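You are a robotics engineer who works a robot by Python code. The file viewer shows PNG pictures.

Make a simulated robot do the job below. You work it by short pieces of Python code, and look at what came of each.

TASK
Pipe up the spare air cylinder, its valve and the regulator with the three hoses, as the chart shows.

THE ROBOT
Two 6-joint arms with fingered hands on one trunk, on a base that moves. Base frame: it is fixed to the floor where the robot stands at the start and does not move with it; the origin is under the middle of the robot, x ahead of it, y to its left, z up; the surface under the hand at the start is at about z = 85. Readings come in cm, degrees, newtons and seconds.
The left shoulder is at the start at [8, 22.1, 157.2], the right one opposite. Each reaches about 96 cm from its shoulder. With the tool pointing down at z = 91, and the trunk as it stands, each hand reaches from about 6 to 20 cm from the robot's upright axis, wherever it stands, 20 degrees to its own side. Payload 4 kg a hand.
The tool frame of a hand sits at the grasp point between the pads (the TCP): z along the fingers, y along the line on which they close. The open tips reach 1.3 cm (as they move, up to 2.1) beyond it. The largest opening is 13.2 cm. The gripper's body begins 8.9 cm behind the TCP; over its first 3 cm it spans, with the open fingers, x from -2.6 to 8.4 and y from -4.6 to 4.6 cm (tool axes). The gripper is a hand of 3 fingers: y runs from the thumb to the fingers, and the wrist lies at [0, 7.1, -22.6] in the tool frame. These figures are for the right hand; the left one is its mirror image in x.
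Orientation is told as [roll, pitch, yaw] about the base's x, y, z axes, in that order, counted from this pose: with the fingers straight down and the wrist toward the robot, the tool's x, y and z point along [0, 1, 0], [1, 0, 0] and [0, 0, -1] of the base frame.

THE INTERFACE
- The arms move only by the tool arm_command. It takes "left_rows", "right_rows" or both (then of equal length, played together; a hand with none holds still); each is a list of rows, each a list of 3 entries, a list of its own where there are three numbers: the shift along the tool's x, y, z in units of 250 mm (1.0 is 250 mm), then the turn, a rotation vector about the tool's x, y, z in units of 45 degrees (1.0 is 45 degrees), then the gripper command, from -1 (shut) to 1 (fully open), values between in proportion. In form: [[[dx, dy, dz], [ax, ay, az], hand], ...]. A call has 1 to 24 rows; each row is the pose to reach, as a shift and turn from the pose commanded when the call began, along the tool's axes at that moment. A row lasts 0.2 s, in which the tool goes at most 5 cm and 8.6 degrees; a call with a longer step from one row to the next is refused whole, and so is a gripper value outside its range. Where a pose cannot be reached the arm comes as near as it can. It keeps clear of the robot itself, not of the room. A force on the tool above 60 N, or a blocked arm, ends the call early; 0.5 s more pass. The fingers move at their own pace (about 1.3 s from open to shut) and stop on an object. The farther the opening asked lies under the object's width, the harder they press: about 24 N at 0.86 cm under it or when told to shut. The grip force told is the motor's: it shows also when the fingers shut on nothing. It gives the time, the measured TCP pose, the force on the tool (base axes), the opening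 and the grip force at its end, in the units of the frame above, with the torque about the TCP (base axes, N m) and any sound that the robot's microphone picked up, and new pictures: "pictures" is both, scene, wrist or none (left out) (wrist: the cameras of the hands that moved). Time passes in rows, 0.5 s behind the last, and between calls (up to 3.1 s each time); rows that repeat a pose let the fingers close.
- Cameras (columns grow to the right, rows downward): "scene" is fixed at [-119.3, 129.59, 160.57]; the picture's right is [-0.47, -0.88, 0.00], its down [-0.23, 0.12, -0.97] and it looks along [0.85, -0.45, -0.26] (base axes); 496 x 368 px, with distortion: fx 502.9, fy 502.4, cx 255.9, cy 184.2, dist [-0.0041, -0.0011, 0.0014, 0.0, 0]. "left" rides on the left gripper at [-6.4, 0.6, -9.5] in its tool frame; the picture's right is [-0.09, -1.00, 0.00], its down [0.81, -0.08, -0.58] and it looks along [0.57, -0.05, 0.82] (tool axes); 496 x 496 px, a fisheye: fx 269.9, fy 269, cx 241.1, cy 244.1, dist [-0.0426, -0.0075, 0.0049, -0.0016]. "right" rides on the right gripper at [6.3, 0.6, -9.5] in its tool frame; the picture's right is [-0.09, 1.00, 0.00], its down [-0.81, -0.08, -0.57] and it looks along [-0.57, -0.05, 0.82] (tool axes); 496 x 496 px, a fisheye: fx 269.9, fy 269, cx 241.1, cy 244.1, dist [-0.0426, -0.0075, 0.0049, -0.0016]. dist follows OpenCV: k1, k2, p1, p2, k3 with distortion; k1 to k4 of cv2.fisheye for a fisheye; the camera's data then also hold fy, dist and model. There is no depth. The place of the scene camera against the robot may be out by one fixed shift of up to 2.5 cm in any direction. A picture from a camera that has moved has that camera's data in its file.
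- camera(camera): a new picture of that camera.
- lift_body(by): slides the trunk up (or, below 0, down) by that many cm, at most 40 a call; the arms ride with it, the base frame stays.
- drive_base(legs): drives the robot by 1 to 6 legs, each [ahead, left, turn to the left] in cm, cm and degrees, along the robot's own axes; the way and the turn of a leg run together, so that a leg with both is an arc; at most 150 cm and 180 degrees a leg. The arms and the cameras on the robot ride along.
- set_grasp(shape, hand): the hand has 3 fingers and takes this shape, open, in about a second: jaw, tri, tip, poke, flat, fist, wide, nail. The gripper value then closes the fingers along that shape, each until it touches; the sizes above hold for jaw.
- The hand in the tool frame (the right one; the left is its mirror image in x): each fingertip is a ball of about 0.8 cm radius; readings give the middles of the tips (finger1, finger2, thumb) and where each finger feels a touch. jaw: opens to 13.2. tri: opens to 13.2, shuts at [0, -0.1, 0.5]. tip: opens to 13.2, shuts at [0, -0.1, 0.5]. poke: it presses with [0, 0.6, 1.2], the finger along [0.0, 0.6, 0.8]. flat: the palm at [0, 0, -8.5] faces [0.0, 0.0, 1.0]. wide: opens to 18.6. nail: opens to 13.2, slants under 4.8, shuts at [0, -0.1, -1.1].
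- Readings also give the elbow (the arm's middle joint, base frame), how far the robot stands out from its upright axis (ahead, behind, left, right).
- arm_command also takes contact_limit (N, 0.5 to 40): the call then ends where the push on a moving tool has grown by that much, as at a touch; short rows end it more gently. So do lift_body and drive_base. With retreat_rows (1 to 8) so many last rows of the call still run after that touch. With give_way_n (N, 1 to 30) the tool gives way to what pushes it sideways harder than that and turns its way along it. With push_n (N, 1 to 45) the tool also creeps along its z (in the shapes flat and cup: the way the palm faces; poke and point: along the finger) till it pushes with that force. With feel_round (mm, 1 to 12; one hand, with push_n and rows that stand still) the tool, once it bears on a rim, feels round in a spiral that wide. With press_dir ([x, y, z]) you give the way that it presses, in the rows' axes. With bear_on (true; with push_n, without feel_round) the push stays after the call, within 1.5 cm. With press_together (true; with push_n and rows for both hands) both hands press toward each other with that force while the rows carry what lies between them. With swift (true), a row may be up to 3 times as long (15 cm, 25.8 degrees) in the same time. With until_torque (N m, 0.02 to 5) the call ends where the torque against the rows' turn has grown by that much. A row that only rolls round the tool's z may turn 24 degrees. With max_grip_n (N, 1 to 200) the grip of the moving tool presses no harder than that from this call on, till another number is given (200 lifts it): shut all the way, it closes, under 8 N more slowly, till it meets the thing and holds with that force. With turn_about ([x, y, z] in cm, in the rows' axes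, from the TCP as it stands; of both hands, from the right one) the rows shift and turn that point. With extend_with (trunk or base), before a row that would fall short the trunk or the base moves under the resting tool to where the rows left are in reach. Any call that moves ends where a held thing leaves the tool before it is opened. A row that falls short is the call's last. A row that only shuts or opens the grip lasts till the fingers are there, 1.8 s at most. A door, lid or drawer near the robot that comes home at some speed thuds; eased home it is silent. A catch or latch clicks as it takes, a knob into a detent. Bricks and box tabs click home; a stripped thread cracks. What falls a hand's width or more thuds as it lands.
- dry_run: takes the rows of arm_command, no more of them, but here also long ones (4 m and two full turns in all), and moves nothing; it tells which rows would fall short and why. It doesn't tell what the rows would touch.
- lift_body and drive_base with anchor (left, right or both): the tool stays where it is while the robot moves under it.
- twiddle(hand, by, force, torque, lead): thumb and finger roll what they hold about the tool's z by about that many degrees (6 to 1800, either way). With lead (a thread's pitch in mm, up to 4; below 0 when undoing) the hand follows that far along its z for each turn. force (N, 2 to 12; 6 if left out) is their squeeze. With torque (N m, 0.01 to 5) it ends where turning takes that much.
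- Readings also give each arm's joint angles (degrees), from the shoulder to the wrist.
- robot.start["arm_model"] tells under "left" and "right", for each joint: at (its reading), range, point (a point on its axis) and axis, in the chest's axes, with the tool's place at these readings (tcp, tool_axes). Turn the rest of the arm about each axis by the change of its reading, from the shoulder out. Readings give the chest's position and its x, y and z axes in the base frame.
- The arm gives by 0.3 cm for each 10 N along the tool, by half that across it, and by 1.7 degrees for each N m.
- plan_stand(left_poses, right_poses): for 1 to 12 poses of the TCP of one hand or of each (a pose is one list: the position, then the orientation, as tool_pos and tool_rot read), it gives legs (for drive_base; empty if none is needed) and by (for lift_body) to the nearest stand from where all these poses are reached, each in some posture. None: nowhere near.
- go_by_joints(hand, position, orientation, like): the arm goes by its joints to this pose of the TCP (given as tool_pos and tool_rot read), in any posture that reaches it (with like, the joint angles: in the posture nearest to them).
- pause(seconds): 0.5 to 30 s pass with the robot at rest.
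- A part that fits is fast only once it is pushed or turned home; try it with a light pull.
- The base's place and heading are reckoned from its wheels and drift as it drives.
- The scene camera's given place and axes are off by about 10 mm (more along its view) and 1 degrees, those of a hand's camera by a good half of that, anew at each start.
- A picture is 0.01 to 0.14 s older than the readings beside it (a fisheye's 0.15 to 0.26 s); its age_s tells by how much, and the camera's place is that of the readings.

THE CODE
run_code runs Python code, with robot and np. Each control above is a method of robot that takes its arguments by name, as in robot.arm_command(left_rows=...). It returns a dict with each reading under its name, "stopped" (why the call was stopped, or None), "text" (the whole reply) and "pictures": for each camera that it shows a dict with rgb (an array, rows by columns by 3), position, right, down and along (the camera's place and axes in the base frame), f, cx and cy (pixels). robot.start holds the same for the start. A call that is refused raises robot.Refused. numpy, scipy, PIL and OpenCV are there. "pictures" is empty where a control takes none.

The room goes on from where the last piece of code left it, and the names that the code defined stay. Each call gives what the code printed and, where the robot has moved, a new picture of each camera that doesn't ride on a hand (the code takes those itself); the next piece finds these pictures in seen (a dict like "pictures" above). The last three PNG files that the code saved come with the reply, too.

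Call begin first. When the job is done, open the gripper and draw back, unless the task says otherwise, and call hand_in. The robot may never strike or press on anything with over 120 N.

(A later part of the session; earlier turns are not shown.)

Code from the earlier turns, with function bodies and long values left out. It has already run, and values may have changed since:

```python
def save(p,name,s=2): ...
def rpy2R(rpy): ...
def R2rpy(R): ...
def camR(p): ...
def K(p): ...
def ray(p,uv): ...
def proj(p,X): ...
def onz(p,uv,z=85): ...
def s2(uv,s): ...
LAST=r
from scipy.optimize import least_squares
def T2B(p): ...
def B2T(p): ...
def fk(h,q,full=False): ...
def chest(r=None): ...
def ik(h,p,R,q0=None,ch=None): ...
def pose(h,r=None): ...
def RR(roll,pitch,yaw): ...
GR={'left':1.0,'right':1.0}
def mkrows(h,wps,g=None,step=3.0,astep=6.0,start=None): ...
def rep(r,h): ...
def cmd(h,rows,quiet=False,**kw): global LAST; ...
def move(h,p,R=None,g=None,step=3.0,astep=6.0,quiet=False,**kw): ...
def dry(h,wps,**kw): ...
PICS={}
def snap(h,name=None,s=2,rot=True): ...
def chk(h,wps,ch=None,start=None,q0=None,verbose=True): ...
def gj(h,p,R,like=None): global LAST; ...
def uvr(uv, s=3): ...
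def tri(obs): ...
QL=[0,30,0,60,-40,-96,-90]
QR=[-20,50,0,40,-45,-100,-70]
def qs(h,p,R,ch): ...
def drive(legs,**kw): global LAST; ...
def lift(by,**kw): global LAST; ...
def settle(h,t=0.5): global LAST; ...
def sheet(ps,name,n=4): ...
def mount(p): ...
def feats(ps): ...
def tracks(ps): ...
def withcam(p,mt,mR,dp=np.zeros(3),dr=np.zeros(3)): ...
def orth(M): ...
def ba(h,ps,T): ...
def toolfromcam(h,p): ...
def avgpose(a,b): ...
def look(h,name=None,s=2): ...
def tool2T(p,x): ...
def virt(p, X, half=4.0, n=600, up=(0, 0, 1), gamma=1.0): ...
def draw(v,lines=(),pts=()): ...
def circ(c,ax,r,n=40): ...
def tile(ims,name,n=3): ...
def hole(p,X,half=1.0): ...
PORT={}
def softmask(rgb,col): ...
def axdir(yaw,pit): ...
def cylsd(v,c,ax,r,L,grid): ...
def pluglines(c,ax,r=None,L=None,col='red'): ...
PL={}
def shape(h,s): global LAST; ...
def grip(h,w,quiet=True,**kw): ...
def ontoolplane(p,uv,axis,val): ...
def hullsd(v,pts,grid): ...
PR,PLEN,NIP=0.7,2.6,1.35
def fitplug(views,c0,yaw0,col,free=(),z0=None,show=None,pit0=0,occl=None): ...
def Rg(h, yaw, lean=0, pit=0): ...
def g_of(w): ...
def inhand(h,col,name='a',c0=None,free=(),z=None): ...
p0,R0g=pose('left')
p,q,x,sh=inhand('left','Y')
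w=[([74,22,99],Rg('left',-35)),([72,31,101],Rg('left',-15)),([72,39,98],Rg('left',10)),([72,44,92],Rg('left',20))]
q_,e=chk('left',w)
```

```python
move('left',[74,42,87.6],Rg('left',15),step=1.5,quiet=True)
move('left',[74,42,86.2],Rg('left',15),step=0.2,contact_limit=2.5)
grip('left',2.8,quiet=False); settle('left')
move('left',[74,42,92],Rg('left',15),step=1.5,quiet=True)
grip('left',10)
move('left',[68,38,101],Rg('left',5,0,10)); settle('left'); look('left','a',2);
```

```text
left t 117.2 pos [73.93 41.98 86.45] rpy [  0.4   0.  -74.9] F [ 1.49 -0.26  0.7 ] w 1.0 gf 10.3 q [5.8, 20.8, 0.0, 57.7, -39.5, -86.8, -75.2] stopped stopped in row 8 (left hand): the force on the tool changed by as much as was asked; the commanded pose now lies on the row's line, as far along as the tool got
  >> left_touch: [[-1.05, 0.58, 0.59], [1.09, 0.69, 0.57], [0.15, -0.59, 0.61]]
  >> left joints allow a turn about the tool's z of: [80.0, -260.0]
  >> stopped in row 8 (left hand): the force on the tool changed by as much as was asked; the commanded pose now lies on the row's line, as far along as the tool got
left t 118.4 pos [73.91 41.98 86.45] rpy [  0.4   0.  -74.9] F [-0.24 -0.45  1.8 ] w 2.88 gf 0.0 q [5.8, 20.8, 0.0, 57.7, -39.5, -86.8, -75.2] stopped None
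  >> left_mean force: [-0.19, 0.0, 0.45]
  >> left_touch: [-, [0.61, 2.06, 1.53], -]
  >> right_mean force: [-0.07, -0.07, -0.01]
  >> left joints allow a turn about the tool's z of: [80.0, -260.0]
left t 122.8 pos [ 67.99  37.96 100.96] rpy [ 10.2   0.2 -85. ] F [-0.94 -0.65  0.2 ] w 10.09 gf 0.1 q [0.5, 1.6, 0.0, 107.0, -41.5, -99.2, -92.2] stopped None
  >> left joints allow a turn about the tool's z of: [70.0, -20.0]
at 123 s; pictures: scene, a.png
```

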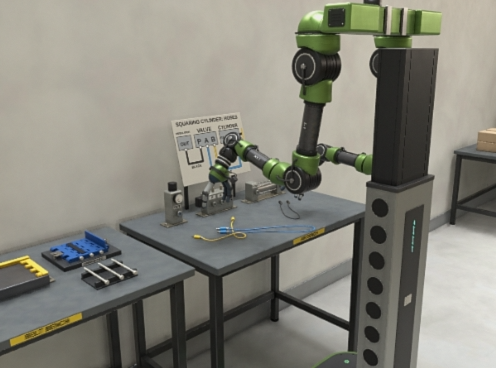

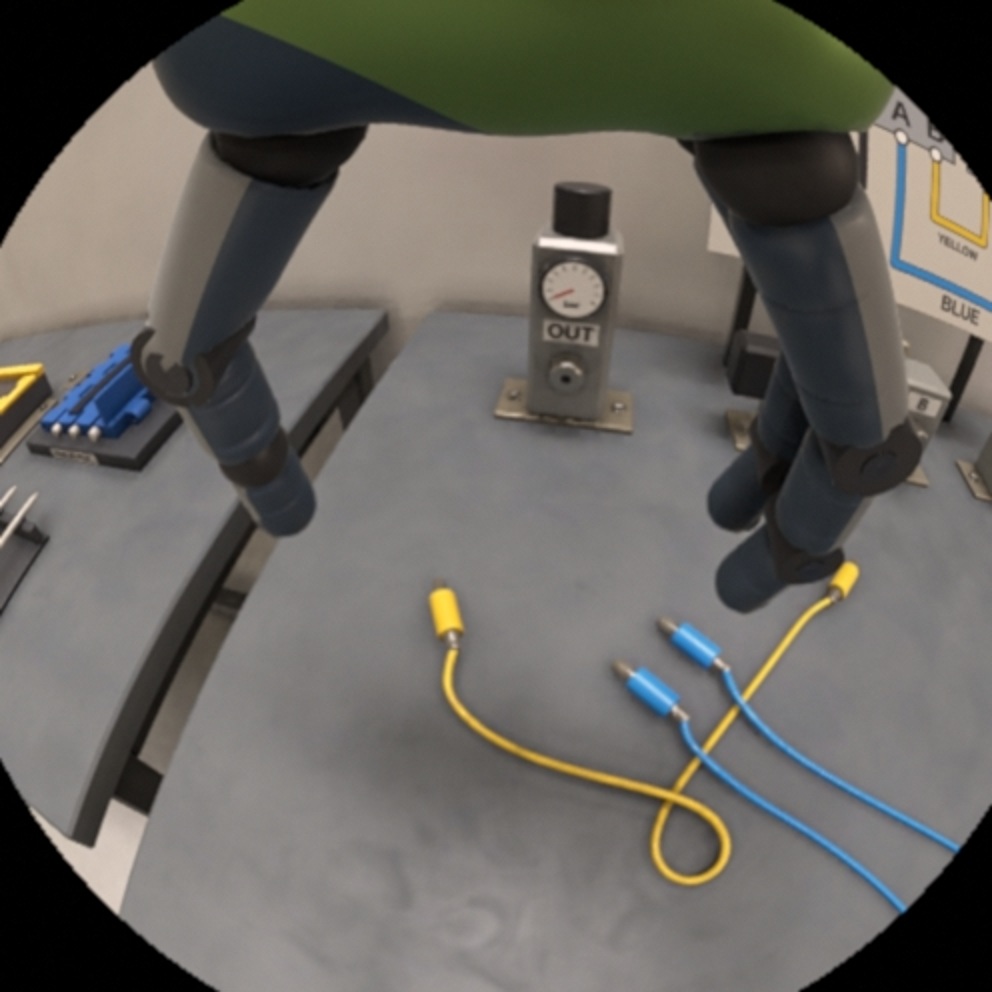

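```python
def qs2(h,p,R,ch):
    best=None
    for q0 in ([QL,[-10,20,0,70,-40,-90,-60]] if h=='left' else [QR,[-50,40,0,50,-30,-85,-80]]):
        q,e=ik(h,p,R,q0,ch=ch)
        if e<0.05: return '(%4.0f%4.0f%5.0f%5.0f)'%(q[0],q[3],q[5],q[6])
    return '(       x          )'
for bu,bv,cz in [(28,10,147),(28,15,147),(31,14,149)]:
    ch=(np.array([bu,bv,cz]),np.eye(3)); print('stand',bu,bv,cz)
    for n in PORT:
        v=PORT[n][1]
        print(n.ljust(6),'L',qs2('left',[89.9,v,91.3],Rg('left',0),ch),qs2('left',[89.9,v,91.3],Rg('left',0,-15),ch),'R',qs2('right',[89.9,v,91.3],Rg('right',0),ch),qs2('right',[89.9,v,91.3],Rg('right',0,20),ch))
    for n in ['Y1','B1','B2','K1','K2']:
        u,v,_,a_=PL[n][:4]
        print(n.ljust(6),'L',qs2('left',[u,v,86.4],Rg('left',a_),ch),qs2('left',[u,v,94],Rg('left',a_),ch),'R',qs2('right',[u,v,86.4],Rg('right',a_),ch),qs2('right',[u,v,94],Rg('right',a_),ch))
```

```text
stand 28 10 147
OUT    L (  -1  68  -94  -92) (   6  69  -93  -97) R (       x          ) (       x          )
P      L ( -20  56 -103  -74) ( -15  64 -100  -78) R (       x          ) ( -29  41  -94  -61)
A      L ( -25  49 -103  -68) ( -19  60 -100  -73) R ( -31  24  -97  -56) ( -25  52  -97  -66)
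B      L ( -29  36 -101  -61) ( -24  53  -99  -68) R ( -27  42 -102  -65) ( -20  59  -99  -72)
REAR   L (       x          ) (       x          ) R ( -11  65 -100  -84) (  -3  70  -97  -90)
FRONT  L (       x          ) (       x          ) R (   8  67  -88  -98) (  16  63  -88 -106)
Y1     L ( -26  83  -83 -103) ( -26  94  -93 -111) R ( -36  21 -108  -14) (       x          )
B1     L (       x          ) (       x          ) R ( -54  50  -85  -84) ( -54  66  -96  -93)
B2     L (       x          ) (       x          ) R ( -58  50  -87  -81) ( -58  66  -98  -90)
K1     L (       x          ) (       x          ) R (  -3  68 -112  -60) (       x          )
K2     L (       x          ) (       x          ) R (   1  73 -112  -63) (       x          )
stand 28 15 147
OUT    L (  -6  67  -97  -88) (   0  70  -95  -93) R (       x          ) (       x          )
P      L ( -25  48 -103  -68) ( -19  60 -100  -73) R ( -31  24  -97  -56) ( -25  52  -97  -66)
A      L ( -29  36 -101  -61) ( -24  53  -99  -68) R ( -27  43 -102  -65) ( -20  59  -99  -72)
B      L (       x          ) ( -28  43  -97  -62) R ( -23  52 -103  -71) ( -15  64  -99  -77)
REAR   L (       x          ) (       x          ) R (  -6  67  -97  -88) (   3  70  -95  -95)
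FRONT  L (       x          ) (       x          ) R (  13  64  -84 -102) (  21  58  -84 -110)
Y1     L ( -31  77  -86  -98) ( -31  90  -95 -106) R (       x          ) (       x          )
B1     L (       x          ) (       x          ) R ( -50  64  -87  -90) ( -50  77  -97  -98)
B2     L (       x          ) (       x          ) R ( -55  64  -90  -87) ( -55  77 -100  -95)
K1     L (       x          ) (       x          ) R (   2  68 -109  -65) (       x          )
K2     L (       x          ) (       x          ) R (   6  73 -108  -68) (       x          )
stand 31 14 149
OUT    L (  -5  72  -96  -88) (   1  75  -94  -94) R (       x          ) (       x          )
P      L ( -25  56 -104  -69) ( -20  66 -100  -73) R ( -34  33 -100  -56) ( -27  56  -98  -64)
A      L ( -30  47 -104  -63) ( -24  60 -100  -68) R ( -30  48 -104  -63) ( -22  63  -99  -70)
B      L ( -34  32 -100  -55) ( -29  52  -99  -62) R ( -25  57 -104  -69) ( -17  68  -99  -75)
REAR   L (       x          ) (       x          ) R (  -7  72  -97  -87) (   2  75  -95  -94)
FRONT  L (       x          ) (       x          ) R (  13  70  -84 -101) (  21  65  -85 -110)
Y1     L ( -32  80  -85  -96) ( -32  93  -95 -104) R (       x          ) (       x          )
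B1     L (       x          ) (       x          ) R ( -54  63  -87  -86) ( -54  77  -97  -94)
B2     L (       x          ) (       x          ) R ( -58  62  -90  -82) ( -58  76 -100  -91)
K1     L (       x          ) (       x          ) R (   1  72 -108  -63) (       x          )
K2     L (       x          ) (       x          ) R (   6  76 -108  -66) (       x          )
at 123 s; pictures: none, as the robot has not moved
```

```python
wl=[([62,48,105],Rg('left',-30,0,25)),([62,52,105],Rg('left',-55,0,30))]
wr=[([66,-8,104],Rg('right',30,0,25))]
ql,el=chk('left',wl); qr,er=chk('right',wr)
if max(el,er)<0.1:
    for p_,R_ in wl: move('left',p_,R_,quiet=True)
    for p_,R_ in wr: move('right',p_,R_,quiet=True)
    drive([[10.8,5.8,0]]); lift(-5); settle('left')
    look('left','a',2); look('right','r',2)
```

```text
-> [ 62.  48. 105.] q [  34.  -11.    0.  124.    1.  -67. -145.] err 0.00 worst 0.00 maxjump 18
 -> [ 62.  52. 105.] q [  45.   -1.    0.  115.   26.  -76. -172.] err 3.21 worst 3.21 maxjump 18
 -> [ 66.  -8. 104.] q [-15. -12.   0. 123. -33. -79. -99.] err 0.00 worst 0.00 maxjump 17
at 123 s; pictures: none, as the robot has not moved
```

```python
wl=[([62,50,105],Rg('left',-32,0,22))]
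ql,el=chk('left',wl); qr,er=chk('right',wr)
if max(el,er)<0.1:
    for p_,R_ in wl: move('left',p_,R_,quiet=True)
    for p_,R_ in wr: move('right',p_,R_,quiet=True)
    drive([[10.8,5.8,0]]); lift(-5); settle('left')
    look('left','a',2); look('right','r',2)
```

```text
-> [ 62.  50. 105.] q [  36.   -8.    0.  122.    2.  -69. -150.] err 0.00 worst 0.00 maxjump 18
 -> [ 66.  -8. 104.] q [-15. -12.   0. 123. -33. -79. -99.] err 0.00 worst 0.00 maxjump 17
base [28.45 14.13] -0.10000000000000142 chest [ 28.67  14.04 153.32]
left t 129.6 pos [ 72.66  55.96 105.12] rpy [  21.8    0.  -122.1] F [-0.07  0.44  0.4 ] w 10.09 gf 0.0 q [36.1, -8.4, 0.0, 122.3, 1.6, -69.4, -150.1] stopped None
right t 129.6 pos [ 76.83  -2.15 104.18] rpy [-25.1   0.  120. ] F [-0.34 -0.42 -0.8 ] w 13.16 gf 0.0 q [-14.4, -12.1, 0.0, 123.1, -32.8, -78.1, -99.1] stopped None
chest [ 28.85  14.09 148.44]
left t 130.6 pos [ 72.82  55.93 100.25] rpy [  21.8   -0.1 -122.1] F [-0.17  0.47 -0.4 ] w 10.09 gf 0.1 q [36.2, -8.5, 0.0, 122.4, 1.6, -69.3, -150.2] stopped None
right t 130.6 pos [76.92 -2.18 99.33] rpy [-25.1   0.  120. ] F [-0.1   0.35  0.1 ] w 13.16 gf 0.1 q [-14.4, -12.2, 0.0, 123.2, -32.8, -78.1, -99.1] stopped None
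at 131 s; pictures: scene, a.png, r.png
```

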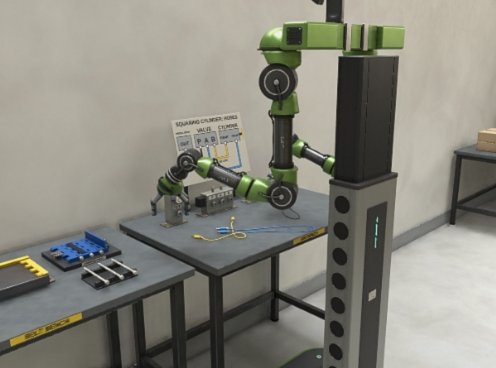

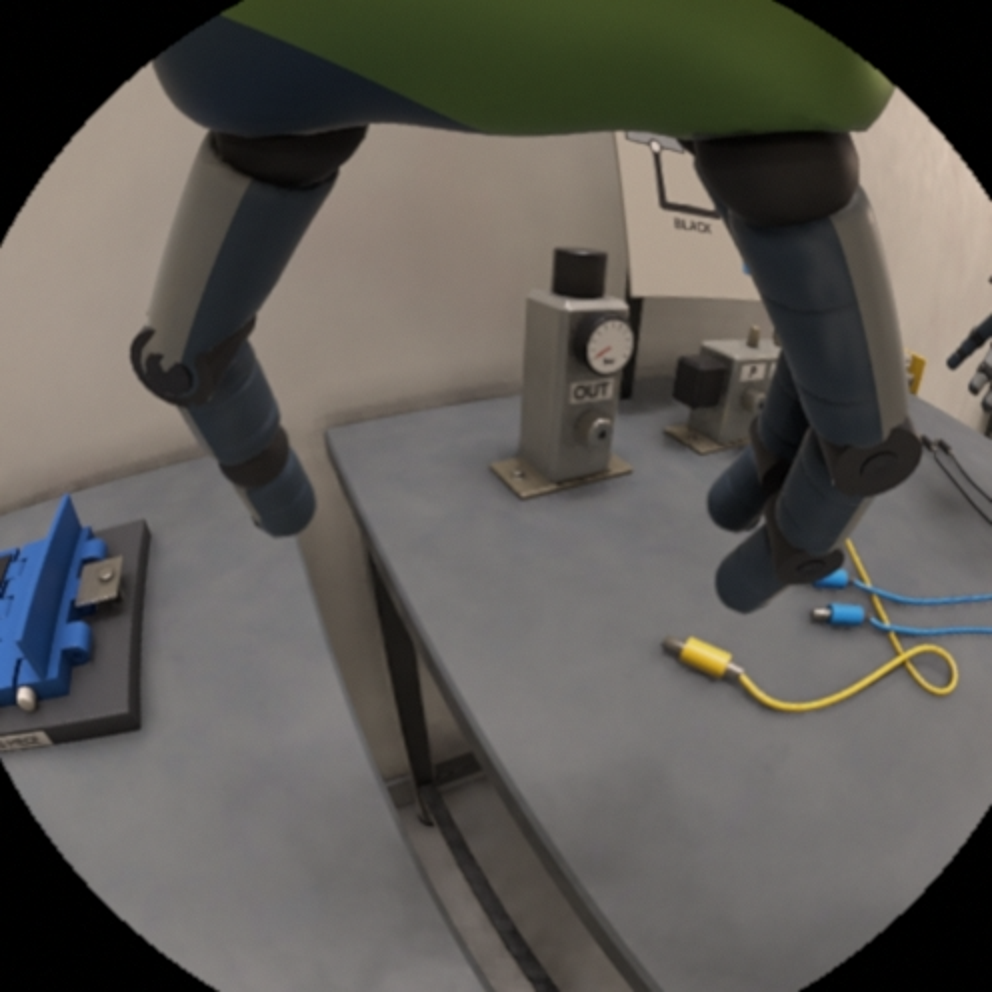

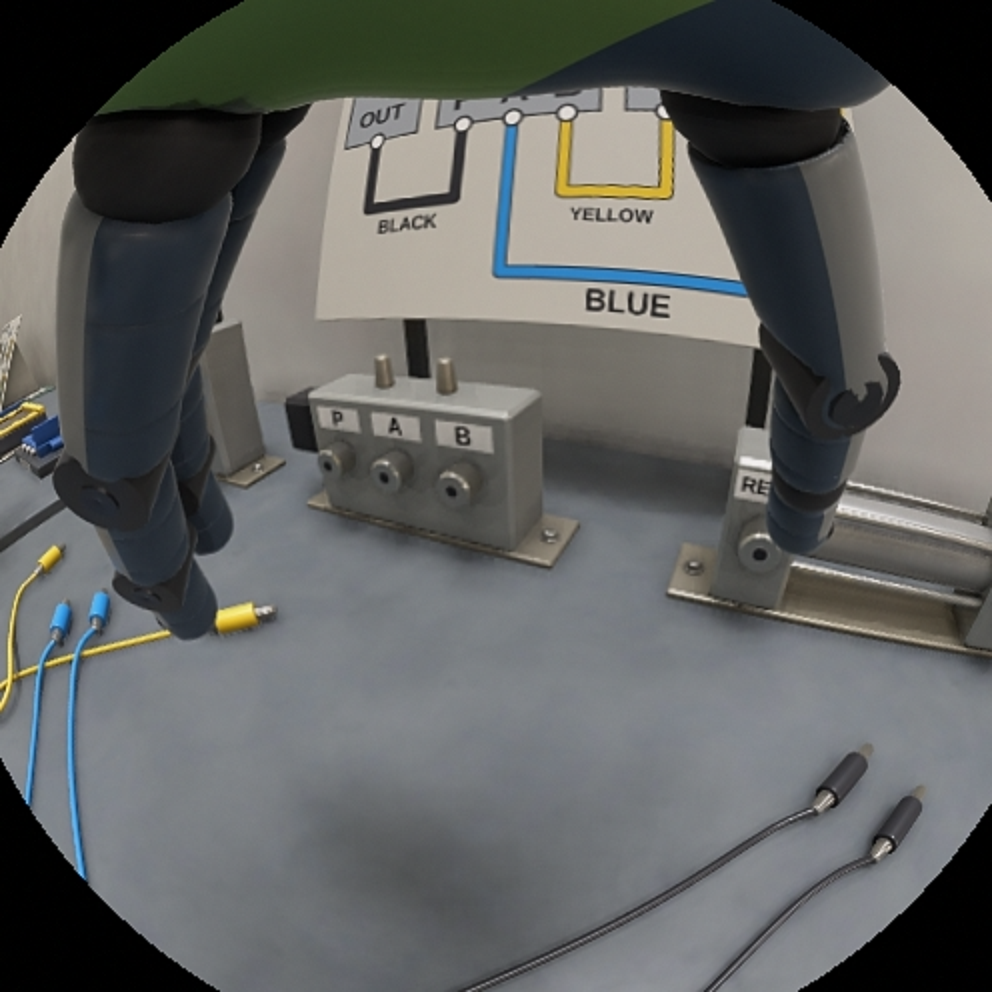

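```python
def onu(p,uv,u):
    d=ray(p,uv); return p['position']+d*(u-p['position'][0])/d[0]
for n,pp in [('OUT','a'),('P','r'),('A','r'),('B','r'),('REAR','r')]:
    p=PICS[pp]; print(n,onu(p,hole(p,PORT[n]),PORT[n][0])-PORT[n])
def links(h,q):
    c,Rc=chest(); P_,R_,pts=fk(h,q,True); return np.vstack([pts[[1,3,4,5,6]],P_])@Rc.T+c
wl=[([68,66,103],Rg('left',-20,0,22))]
ql,el=chk('left',wl)
c=PL['B1'][:3]; ya=PL['B1'][3]; tp=c-0.55*axdir(ya,0)
wr=[([74,12,98],Rg('right',45,0,8)),([tp[0],tp[1],92],Rg('right',ya))]
qr,er=chk('right',wr)
print(links('left',ql)); print(links('right',qr))
if max(el,er)<0.1:
    move('left',*wl[0],quiet=True); grip('right',2.7)
    for p_,R_ in wr: move('right',p_,R_,quiet=True)
    settle('right'); rep(LAST,'right'); p=look('right','a',2)
    sh=[]; x=fitplug([p],c,ya,'B',z0=85.7,show=sh); print(x); tile(sh,'b.png')
```

```text
OUT [ 0.   -0.03 -0.03]
P [ 0.   -0.03 -0.1 ]
A [ 0.   -0.04 -0.08]
B [ 0.    0.   -0.05]
REAR [0.   0.04 0.03]
 -> [ 68.  66. 103.] q [  51.   -3.    0.  121.    4.  -74. -153.] err 0.00 worst 0.00 maxjump 5
 -> [74. 12. 98.] q [ -37.    2.    0.  110.  -39.  -96. -105.] err 0.00 worst 0.00 maxjump 9
 -> [74.33 28.4  92.  ] q [-52.  22.   0.  73. -40. -93. -94.] err 0.00 worst 0.00 maxjump 12
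[[ 36.4   35.88 148.52]
 [ 37.68  37.44 110.88]
 [ 44.84  46.34 112.79]
 [ 57.65  62.25 123.92]
 [ 61.07  65.79 118.95]
 [ 68.    66.   103.  ]]
[[ 36.34  -8.29 148.47]
 [ 47.42   5.72 115.27]
 [ 54.38  14.53 112.48]
 [ 68.74  32.71 114.57]
 [ 72.3   29.96 109.2 ]
 [ 74.33  28.4   92.  ]]
right t 139.0 pos [74.27 28.57 92.  ] rpy [ -0.3  -0.4 142.3] F [ 0.7  -0.11  0.  ] w 2.67 gf 0.0 q [-51.9, 21.3, 0.0, 74.8, -39.7, -94.1, -94.0] stopped None
  >> left_mean force: [-0.17, -0.23, -0.21]
  >> right_mean force: [-0.43, 0.15, 0.24]
[74.6  28.96 85.7  52.96  0.    0.7   2.6 ]
at 139 s; pictures: scene, a.png, b.png
```

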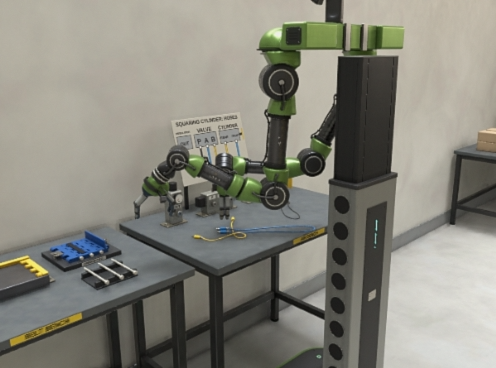

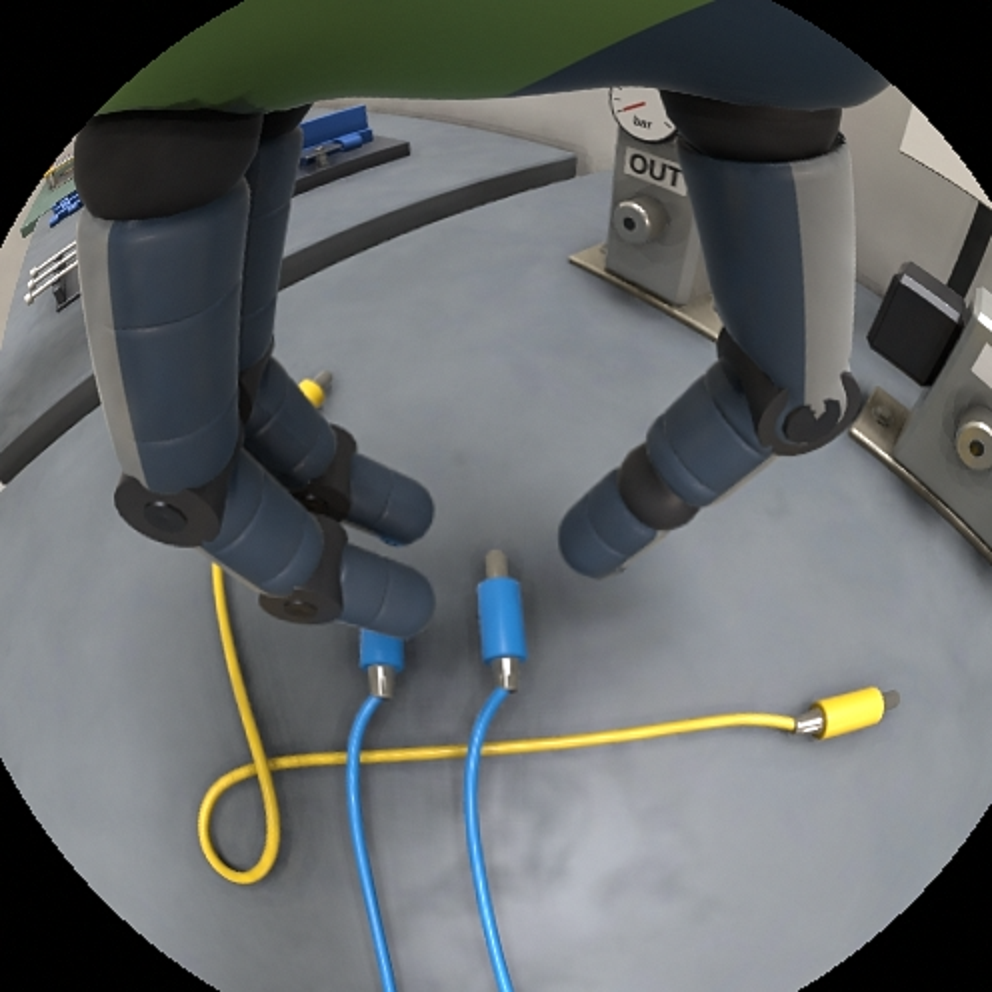

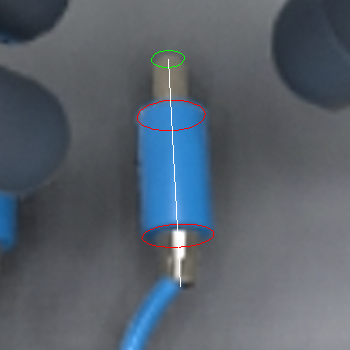

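```python
def touchline(r,h):
    return [l for l in r['text'].split('\n') if l.startswith(h+'_touch')]
def descend(h,c,ya,side=0.0,s=-0.57,lean=0):
    ax=axdir(ya,0); lf=axdir(ya+90,0); tp=np.array(c[:3])+s*ax+side*lf; R=Rg(h,ya,lean)
    tp[:2]-= (R[:,2]*0.8)[:2]
    move(h,[tp[0],tp[1],87.7],R,step=1.5,quiet=True)
    r=move(h,[tp[0],tp[1],86.0],R,step=0.15,contact_limit=2.5,quiet=True)
    print('down at',pose(h)[0],'aim',tp,r['stopped'] is not None,touchline(r,h))
def close(h,n=10):
    r=grip(h,None,max_grip_n=n); settle(h); print('w',LAST[h+'_gripper_width'],'gf',LAST[h+'_grip_force'],touchline(LAST,h),LAST[h+'_fingertips'])
descend('right',x,x[3],side=-0.1)
p=look('right','a0',2)
sh=[]; x2=fitplug([p],x[:3],x[3],'B',z0=85.7,show=sh); loc=p['tool'][1].T@(x2[:3]-p['tool'][0]); print(x2,loc)
if abs(-loc[0]-0.57)<0.2 and abs(loc[1])<0.4 and loc[2]<1.0:
    close('right')
    p0,R0g=pose('right')
    move('right',p0+[0,0,2.4],R0g,step=0.6,quiet=True); move('right',p0+[0,-2,6],R0g,step=1.2,quiet=True); settle('right'); print(touchline(LAST,'right'))
    p,q,xh,sh2=inhand('right','B'); print(xh); tile(sh+sh2,'b.png')
```

```text
down at [74.42 28.48 86.57] aim [74.33 28.45 85.7 ] True []
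[74.61 28.99 85.7  52.5   0.    0.7   2.6 ] [-0.58  0.13  0.81]
w 0.71 gf 10.1 ['right_touch: [[1.07, 0.52, 0.75], [-1.12, 0.7, 0.66], [0.05, -0.64, 0.58]]'] [[1.2, 1.0, 0.48], [-1.28, 1.22, 0.63], [0.05, -1.21, 0.45]]
['right_touch: [[1.09, 0.58, 0.76], [-1.11, 0.72, 0.72], [-0.04, -0.6, 0.55]]']
[ 0.55  0.08 -0.8  -4.25  0.    0.7   2.6 ]
at 150 s; pictures: scene, a0.png, a.png, b.png
```

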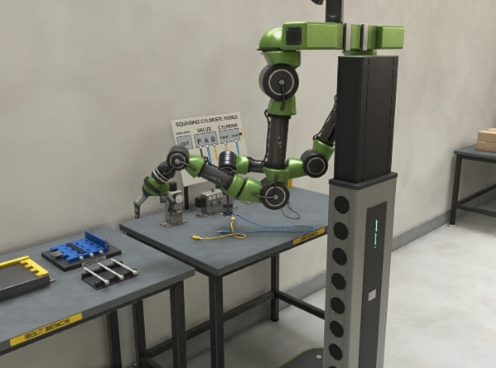

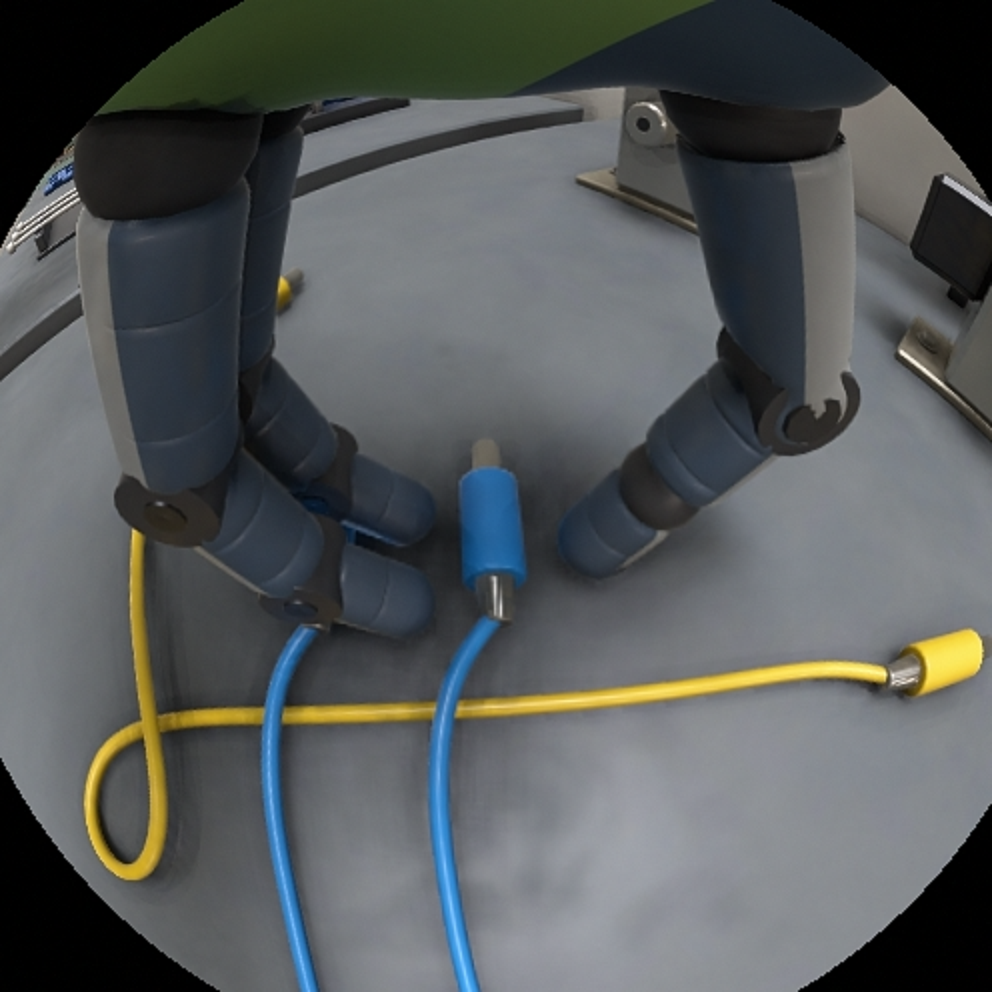

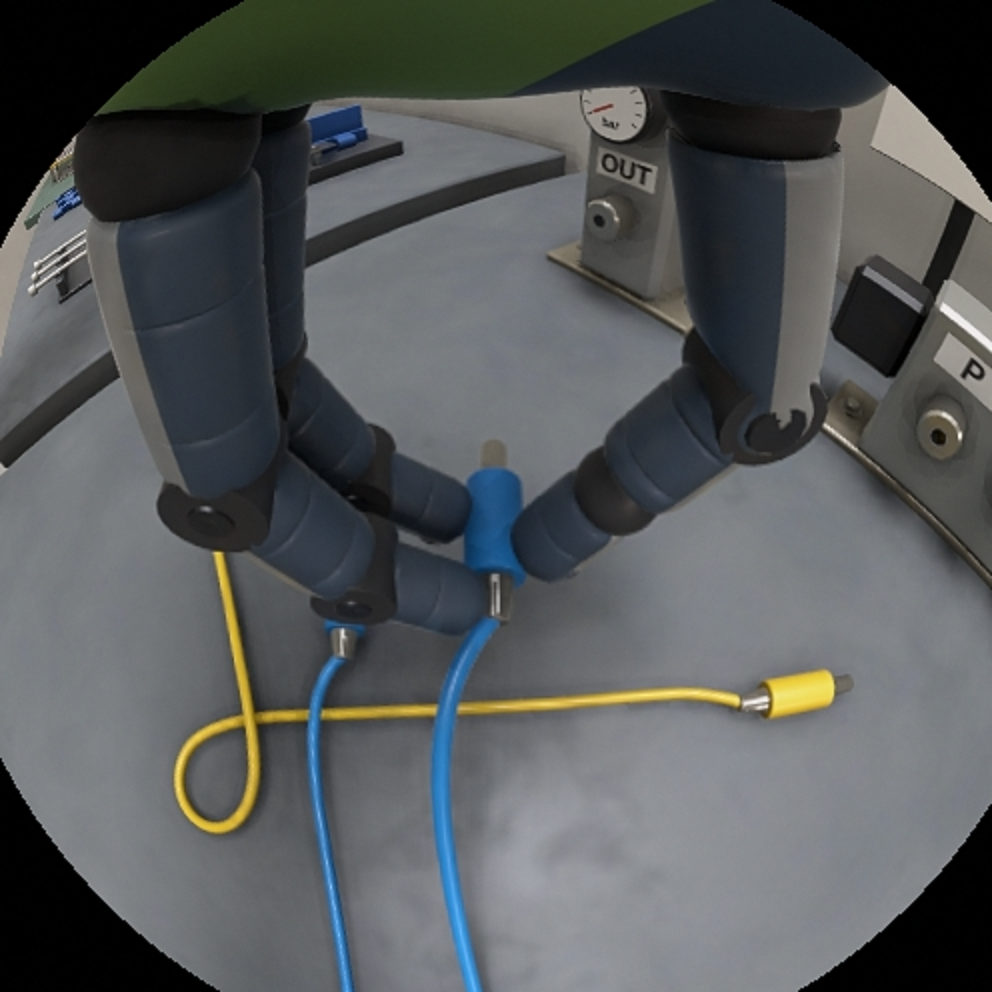

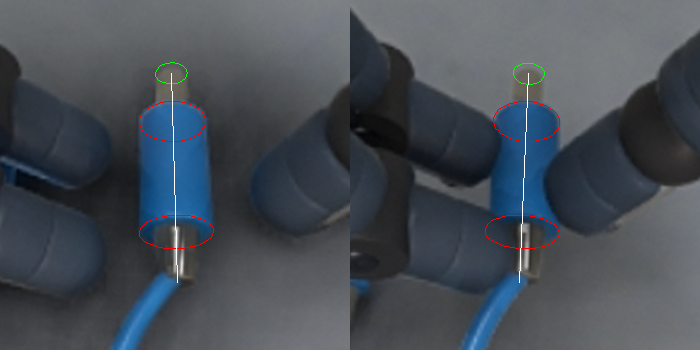

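```python
w=[([74,16,99],Rg('right',35,0,5)),([76,-2,101],Rg('right',10,0,10)),([80,-20,100],Rg('right',0,0,8)),([82,-26.8,95],Rg('right',0,0,0)),([84.3,-26.85,91.3],Rg('right',0,0,0))]
q_,e=chk('right',w)
if e<0.1:
    for p_,R_ in w: 
        r=move('right',p_,R_,step=2,astep=4,quiet=True)
        if r['stopped']: print(r['stopped']); break
    settle('right'); rep(LAST,'right'); look('right','a',2)
```

```text
-> [74. 16. 99.] q [ -42.    9.    0.  103.  -43. -108.  -96.] err 0.00 worst 0.00 maxjump 8
 -> [ 76.  -2. 101.] q [ -20.    1.    0.  116.  -44. -109.  -95.] err 0.00 worst 0.00 maxjump 8
 -> [ 80. -20. 100.] q [   7.    6.    0.  108.  -39.  -99. -106.] err 0.00 worst 0.00 maxjump 8
 -> [ 82.  -26.8  95. ] q [  14.   14.    0.   90.  -39.  -92. -110.] err 0.00 worst 0.00 maxjump 10
 -> [ 84.3  -26.85  91.3 ] q [  14.   17.    0.   79.  -39.  -86. -105.] err 0.00 worst 0.00 maxjump 11
right t 163.7 pos [ 84.19 -26.83  91.1 ] rpy [ 0.   0.3 89.9] F [-1.4   0.54  0.1 ] w 0.65 gf 10.0 q [13.8, 16.5, 0.0, 80.2, -38.9, -86.4, -104.8] stopped None
  >> left_mean force: [-0.22, 0.13, 0.08]
  >> right_mean force: [0.03, -0.19, -0.12]
  >> right_touch: [[1.09, 0.5, 0.79], [-1.07, 0.68, 0.62], [0.02, -0.5, 0.63]]
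at 164 s; pictures: scene, a.png
```

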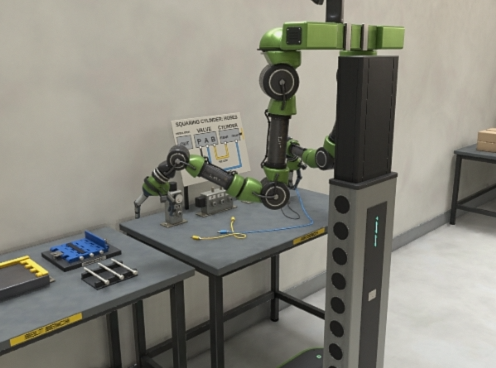

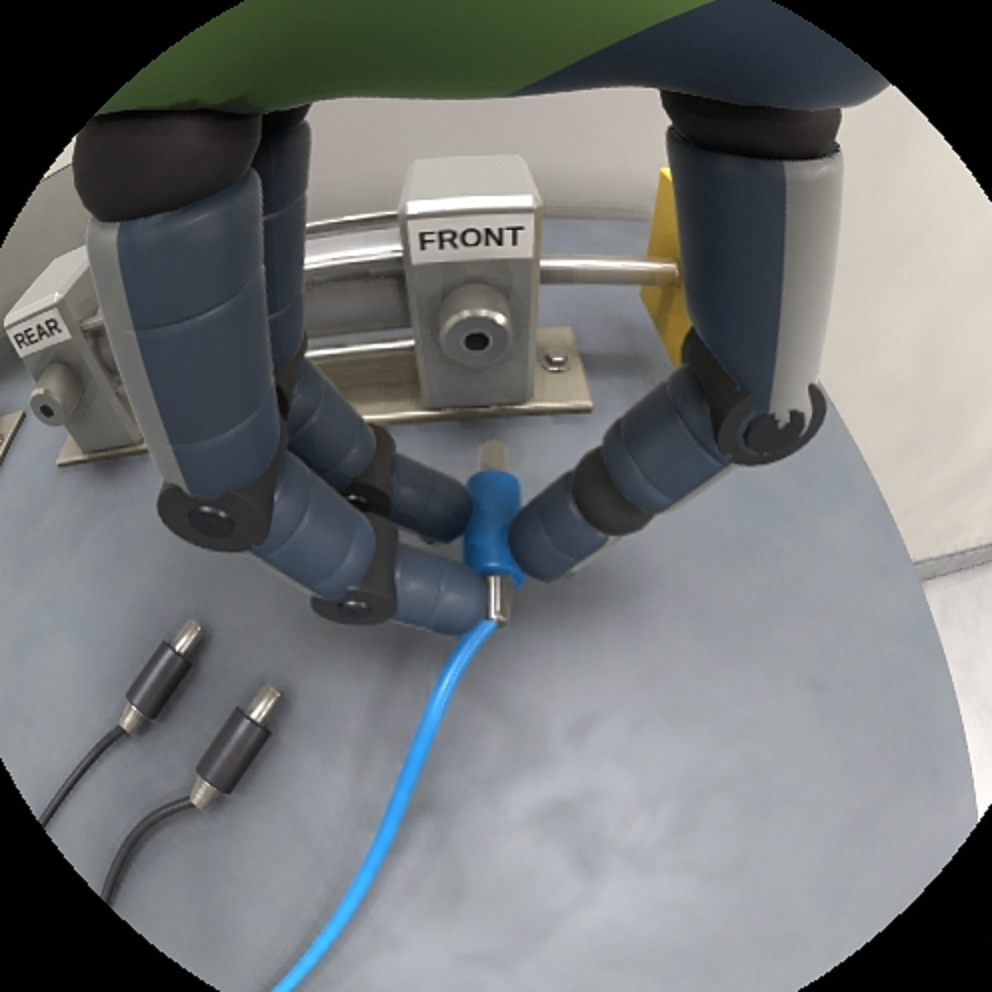

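```python
def fingermask(v,tips,h,grid):
    # tips in the upright frame; capsules from the tip outward and up
    m=np.ones(len(grid),bool)
    for t in tips:
        out=np.sign(t[1]-np.mean([tips[0][1],tips[2][1]]))
        a=t; b=t+np.array([0,out*1.6,1.8])
        pts=np.r_[circ(a,a-v['position'],0.98,16),circ(b,b-v['position'],1.0,16)]
        m&=hullsd(v,pts,grid)>0
    return m
def inhand(h,col,name='a',z=-0.8,p=None,x0=None):
    p=p or look(h,name,2); tp,tR=p['tool']
    A=Rg(h,0)@tR.T; q=dict(p); q['position']=A@(p['position']-tp)
    for k in ['right','down','along']: q[k]=A@p[k]
    tips=p['tips']@Rg(h,0).T
    n=140; jj,ii=np.meshgrid(np.arange(n),np.arange(n)); grid=np.c_[jj.ravel(),ii.ravel()].astype(float)
    x=np.array(x0 if x0 is not None else [0.55,0,z,0,0.],float); idx=[0,1,3]
    for sg in [4,2,1,1]:
        v=virt(q,x[:3],2.8,n); c=x[:3].copy(); ax=axdir(x[3],x[4]); sd=cylsd(v,c,ax,PR,PLEN,grid)
        f_=v['rgb'].astype(float).reshape(-1,3)
        s=((f_[:,0]+f_[:,1])/2-f_[:,2] if col=='Y' else f_[:,2]-f_[:,0])/(f_.sum(1)+30) if col!='K' else -f_[:,1]
        w=fingermask(v,tips,h,grid)&(sd<5+2*sg)&(hullsd(v,np.r_[circ(c-ax*PLEN/2,ax,.52),circ(c-ax*(PLEN/2+1.5),ax,.45)],grid)>1)
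        hi=np.median(s[w&(sd<-3)]); lo=np.median(s[w&(sd>3)]); m=np.clip((s-(hi+lo)/2)/(hi-lo)*2+.5,0,1)
        def f(y):
            xx=x.copy(); xx[idx]=y
            return w*(1/(1+np.exp(np.clip(cylsd(v,xx[:3],axdir(xx[3],xx[4]),PR,PLEN,grid)/sg*1.5,-30,30)))-m)
        x[idx]=least_squares(f,x[idx],x_scale=[.1,.1,3],max_nfev=25).x
    return p,q,x,[draw(virt(q,x[:3],3,600,gamma=.8),pluglines(x[:3],axdir(x[3],x[4])))]
p,q,xh,sh=inhand('right','B'); print(xh)
close('right',16)
p,q,xh,sh2=inhand('right','B'); print(xh); tile(sh+sh2,'b.png')
uv=hole(p,PORT['FRONT']); print(onu(p,uv,PORT['FRONT'][0]),PORT['FRONT'])
```

```text
[ 0.49  0.15 -0.8  -3.56  0.  ]
w 0.35 gf 0.1 [] [[1.13, 0.65, 0.38], [-1.21, 0.58, 0.29], [-0.03, -0.57, 0.26]]
[  1.18  -0.37  -0.8  -32.1    0.  ]
[ 91.71 -26.65  90.42] [ 91.71 -26.85  90.45]
at 165 s; pictures: scene, a.png, b.png
```

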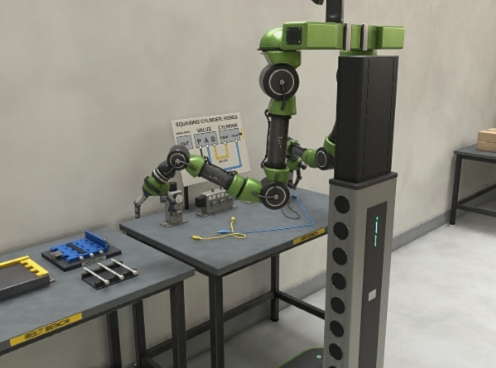

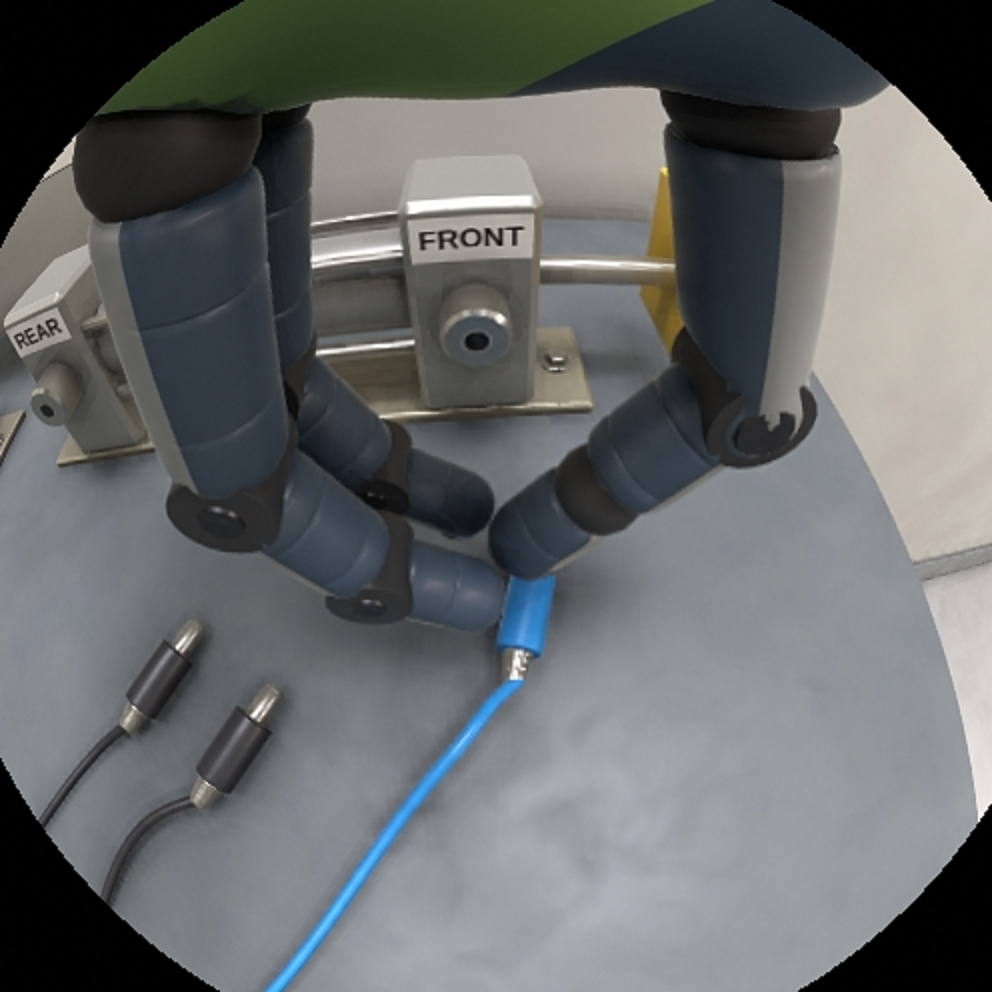

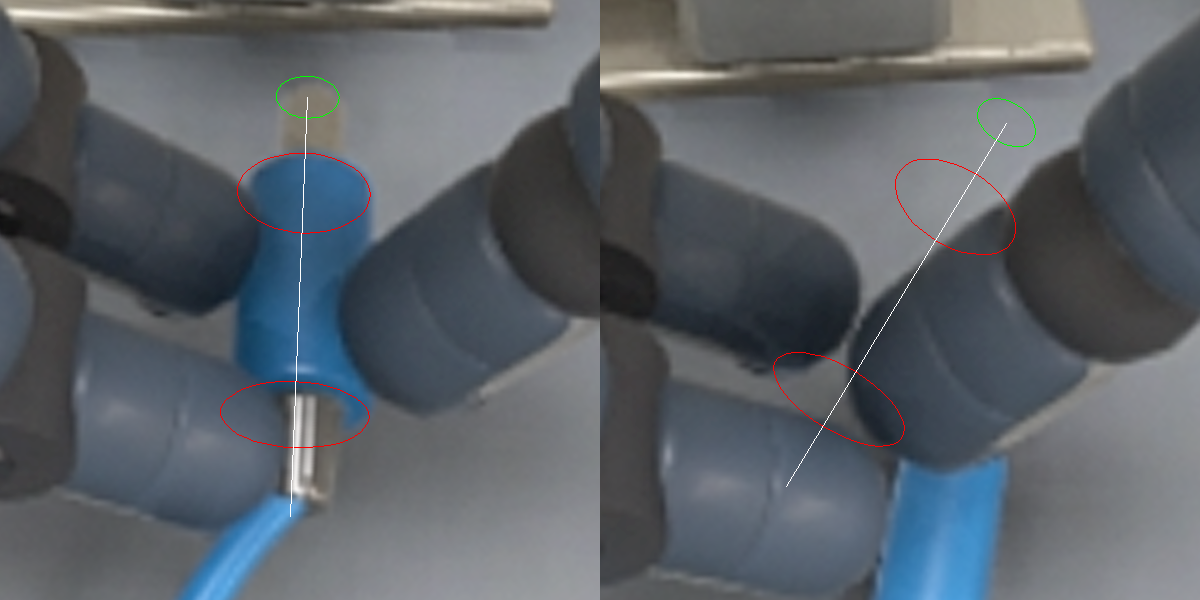

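```python
move('right',[82,-27.5,93],Rg('right',0),quiet=True)
shape('right','nail'); grip('right',4.5); settle('right')
p=look('right','a',2)
c=onz(PICS['a'],uvr((522,600),2),85.7)
print(LAST['right_fingertips'])
```

```text
[[1.22, 3.12, -1.09], [-1.17, 2.98, -0.98], [-0.01, -3.09, -1.26]]
at 169 s; pictures: scene, a.png
```

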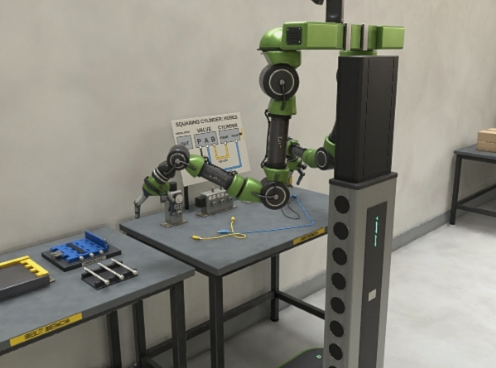

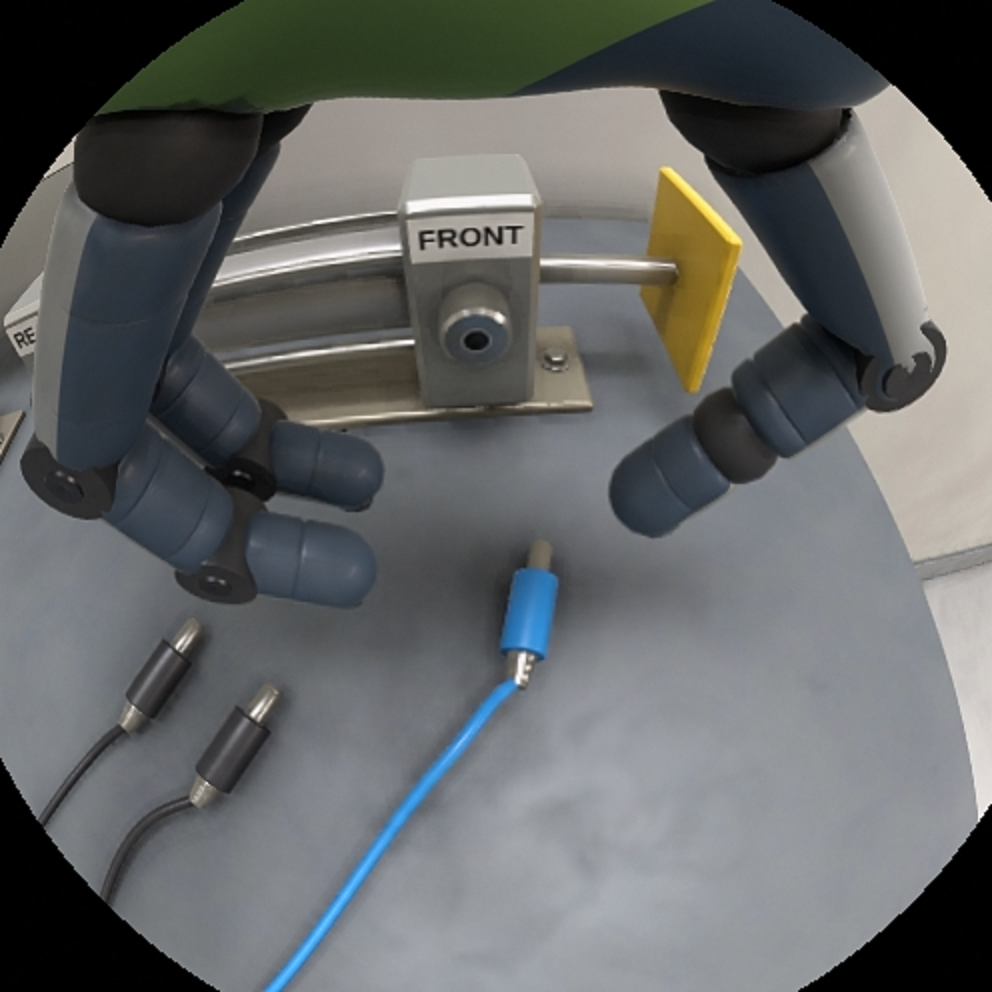

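```python
rep(LAST,'right')
def cmd(h,rows,quiet=False,**kw):
    global LAST
    r=robot.arm_command(**{h+'_rows':rows},**kw); LAST=r; GR[h]=rows[-1][2]
    if not quiet: rep(r,h)
    elif r['stopped']: print('STOP',h,r['stopped'][:160])
    return r
c=onz(p,uvr((530,612),2),85.7)
sh=[]; x=fitplug([p],c,-10,'B',z0=85.7,show=sh); print(x); tile(sh,'b.png')
```

```text
right t 169.4 pos [ 84.19 -26.84  91.11] rpy [ 0.   0.3 89.9] F [ 0.1  -0.35 -0.6 ] w 4.44 gf 0.1 q [13.8, 16.5, 0.0, 80.2, -38.9, -86.3, -104.8] stopped None
  >> left_mean force: [-0.07, -0.24, 0.1]
  >> right_mean force: [-0.03, 0.01, -0.04]
[ 84.51 -27.71  85.7  -15.57   0.     0.7    2.6 ]
at 169 s; pictures: b.png
```

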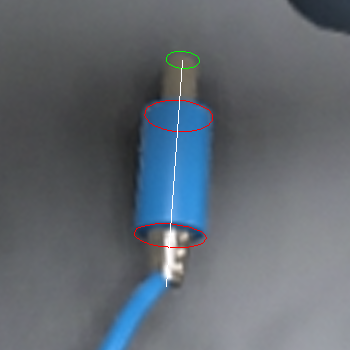

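```python
def descend(h,c,ya,side=0.0,s=-0.57,lean=0,z1=86.2,z2=84.4,cl=3):
    ax=axdir(ya,0); lf=axdir(ya+90,0); tp=np.array(c[:3])+s*ax+side*lf; R=Rg(h,ya,lean)
    move(h,[tp[0],tp[1],z1],R,step=1.5,quiet=True)
    r=move(h,[tp[0],tp[1],z2],R,step=0.15,contact_limit=cl,quiet=True)
    settle(h)
    print('down at',pose(h)[0],'aim',tp,touchline(LAST,h),LAST.get(h+'_mean force'),LAST[h+'_fingertips'])
grip('right',2.6)
tp=x[:3]-0.57*axdir(x[3],0)
move('right',[tp[0],tp[1],89],Rg('right',x[3]),quiet=True)
descend('right',x,x[3])
p=look('right','a',2)
sh=[]; x2=fitplug([p],x[:3],x[3],'B',z0=85.7,show=sh); loc=p['tool'][1].T@(x2[:3]-p['tool'][0]); print(x2,loc)
```

```text
STOP right stopped in row 13 (right hand): the force on the tool changed by as much as was asked; the commanded pose now lies on the row's line, as far along as the tool g
down at [ 84.03 -27.41  84.82] aim [ 83.96 -27.56  85.7 ] ['right_touch: [-, -, [0.03, -2.1, -0.11]]'] [0.68, -0.21, 2.0] [[1.19, 2.11, -0.94], [-1.24, 2.11, -1.04], [-0.03, -2.23, -1.23]]
[ 84.41 -27.67  85.7  -15.72   0.     0.7    2.6 ] [-0.52 -0.14 -0.9 ]
at 177 s; pictures: scene, a.png
```

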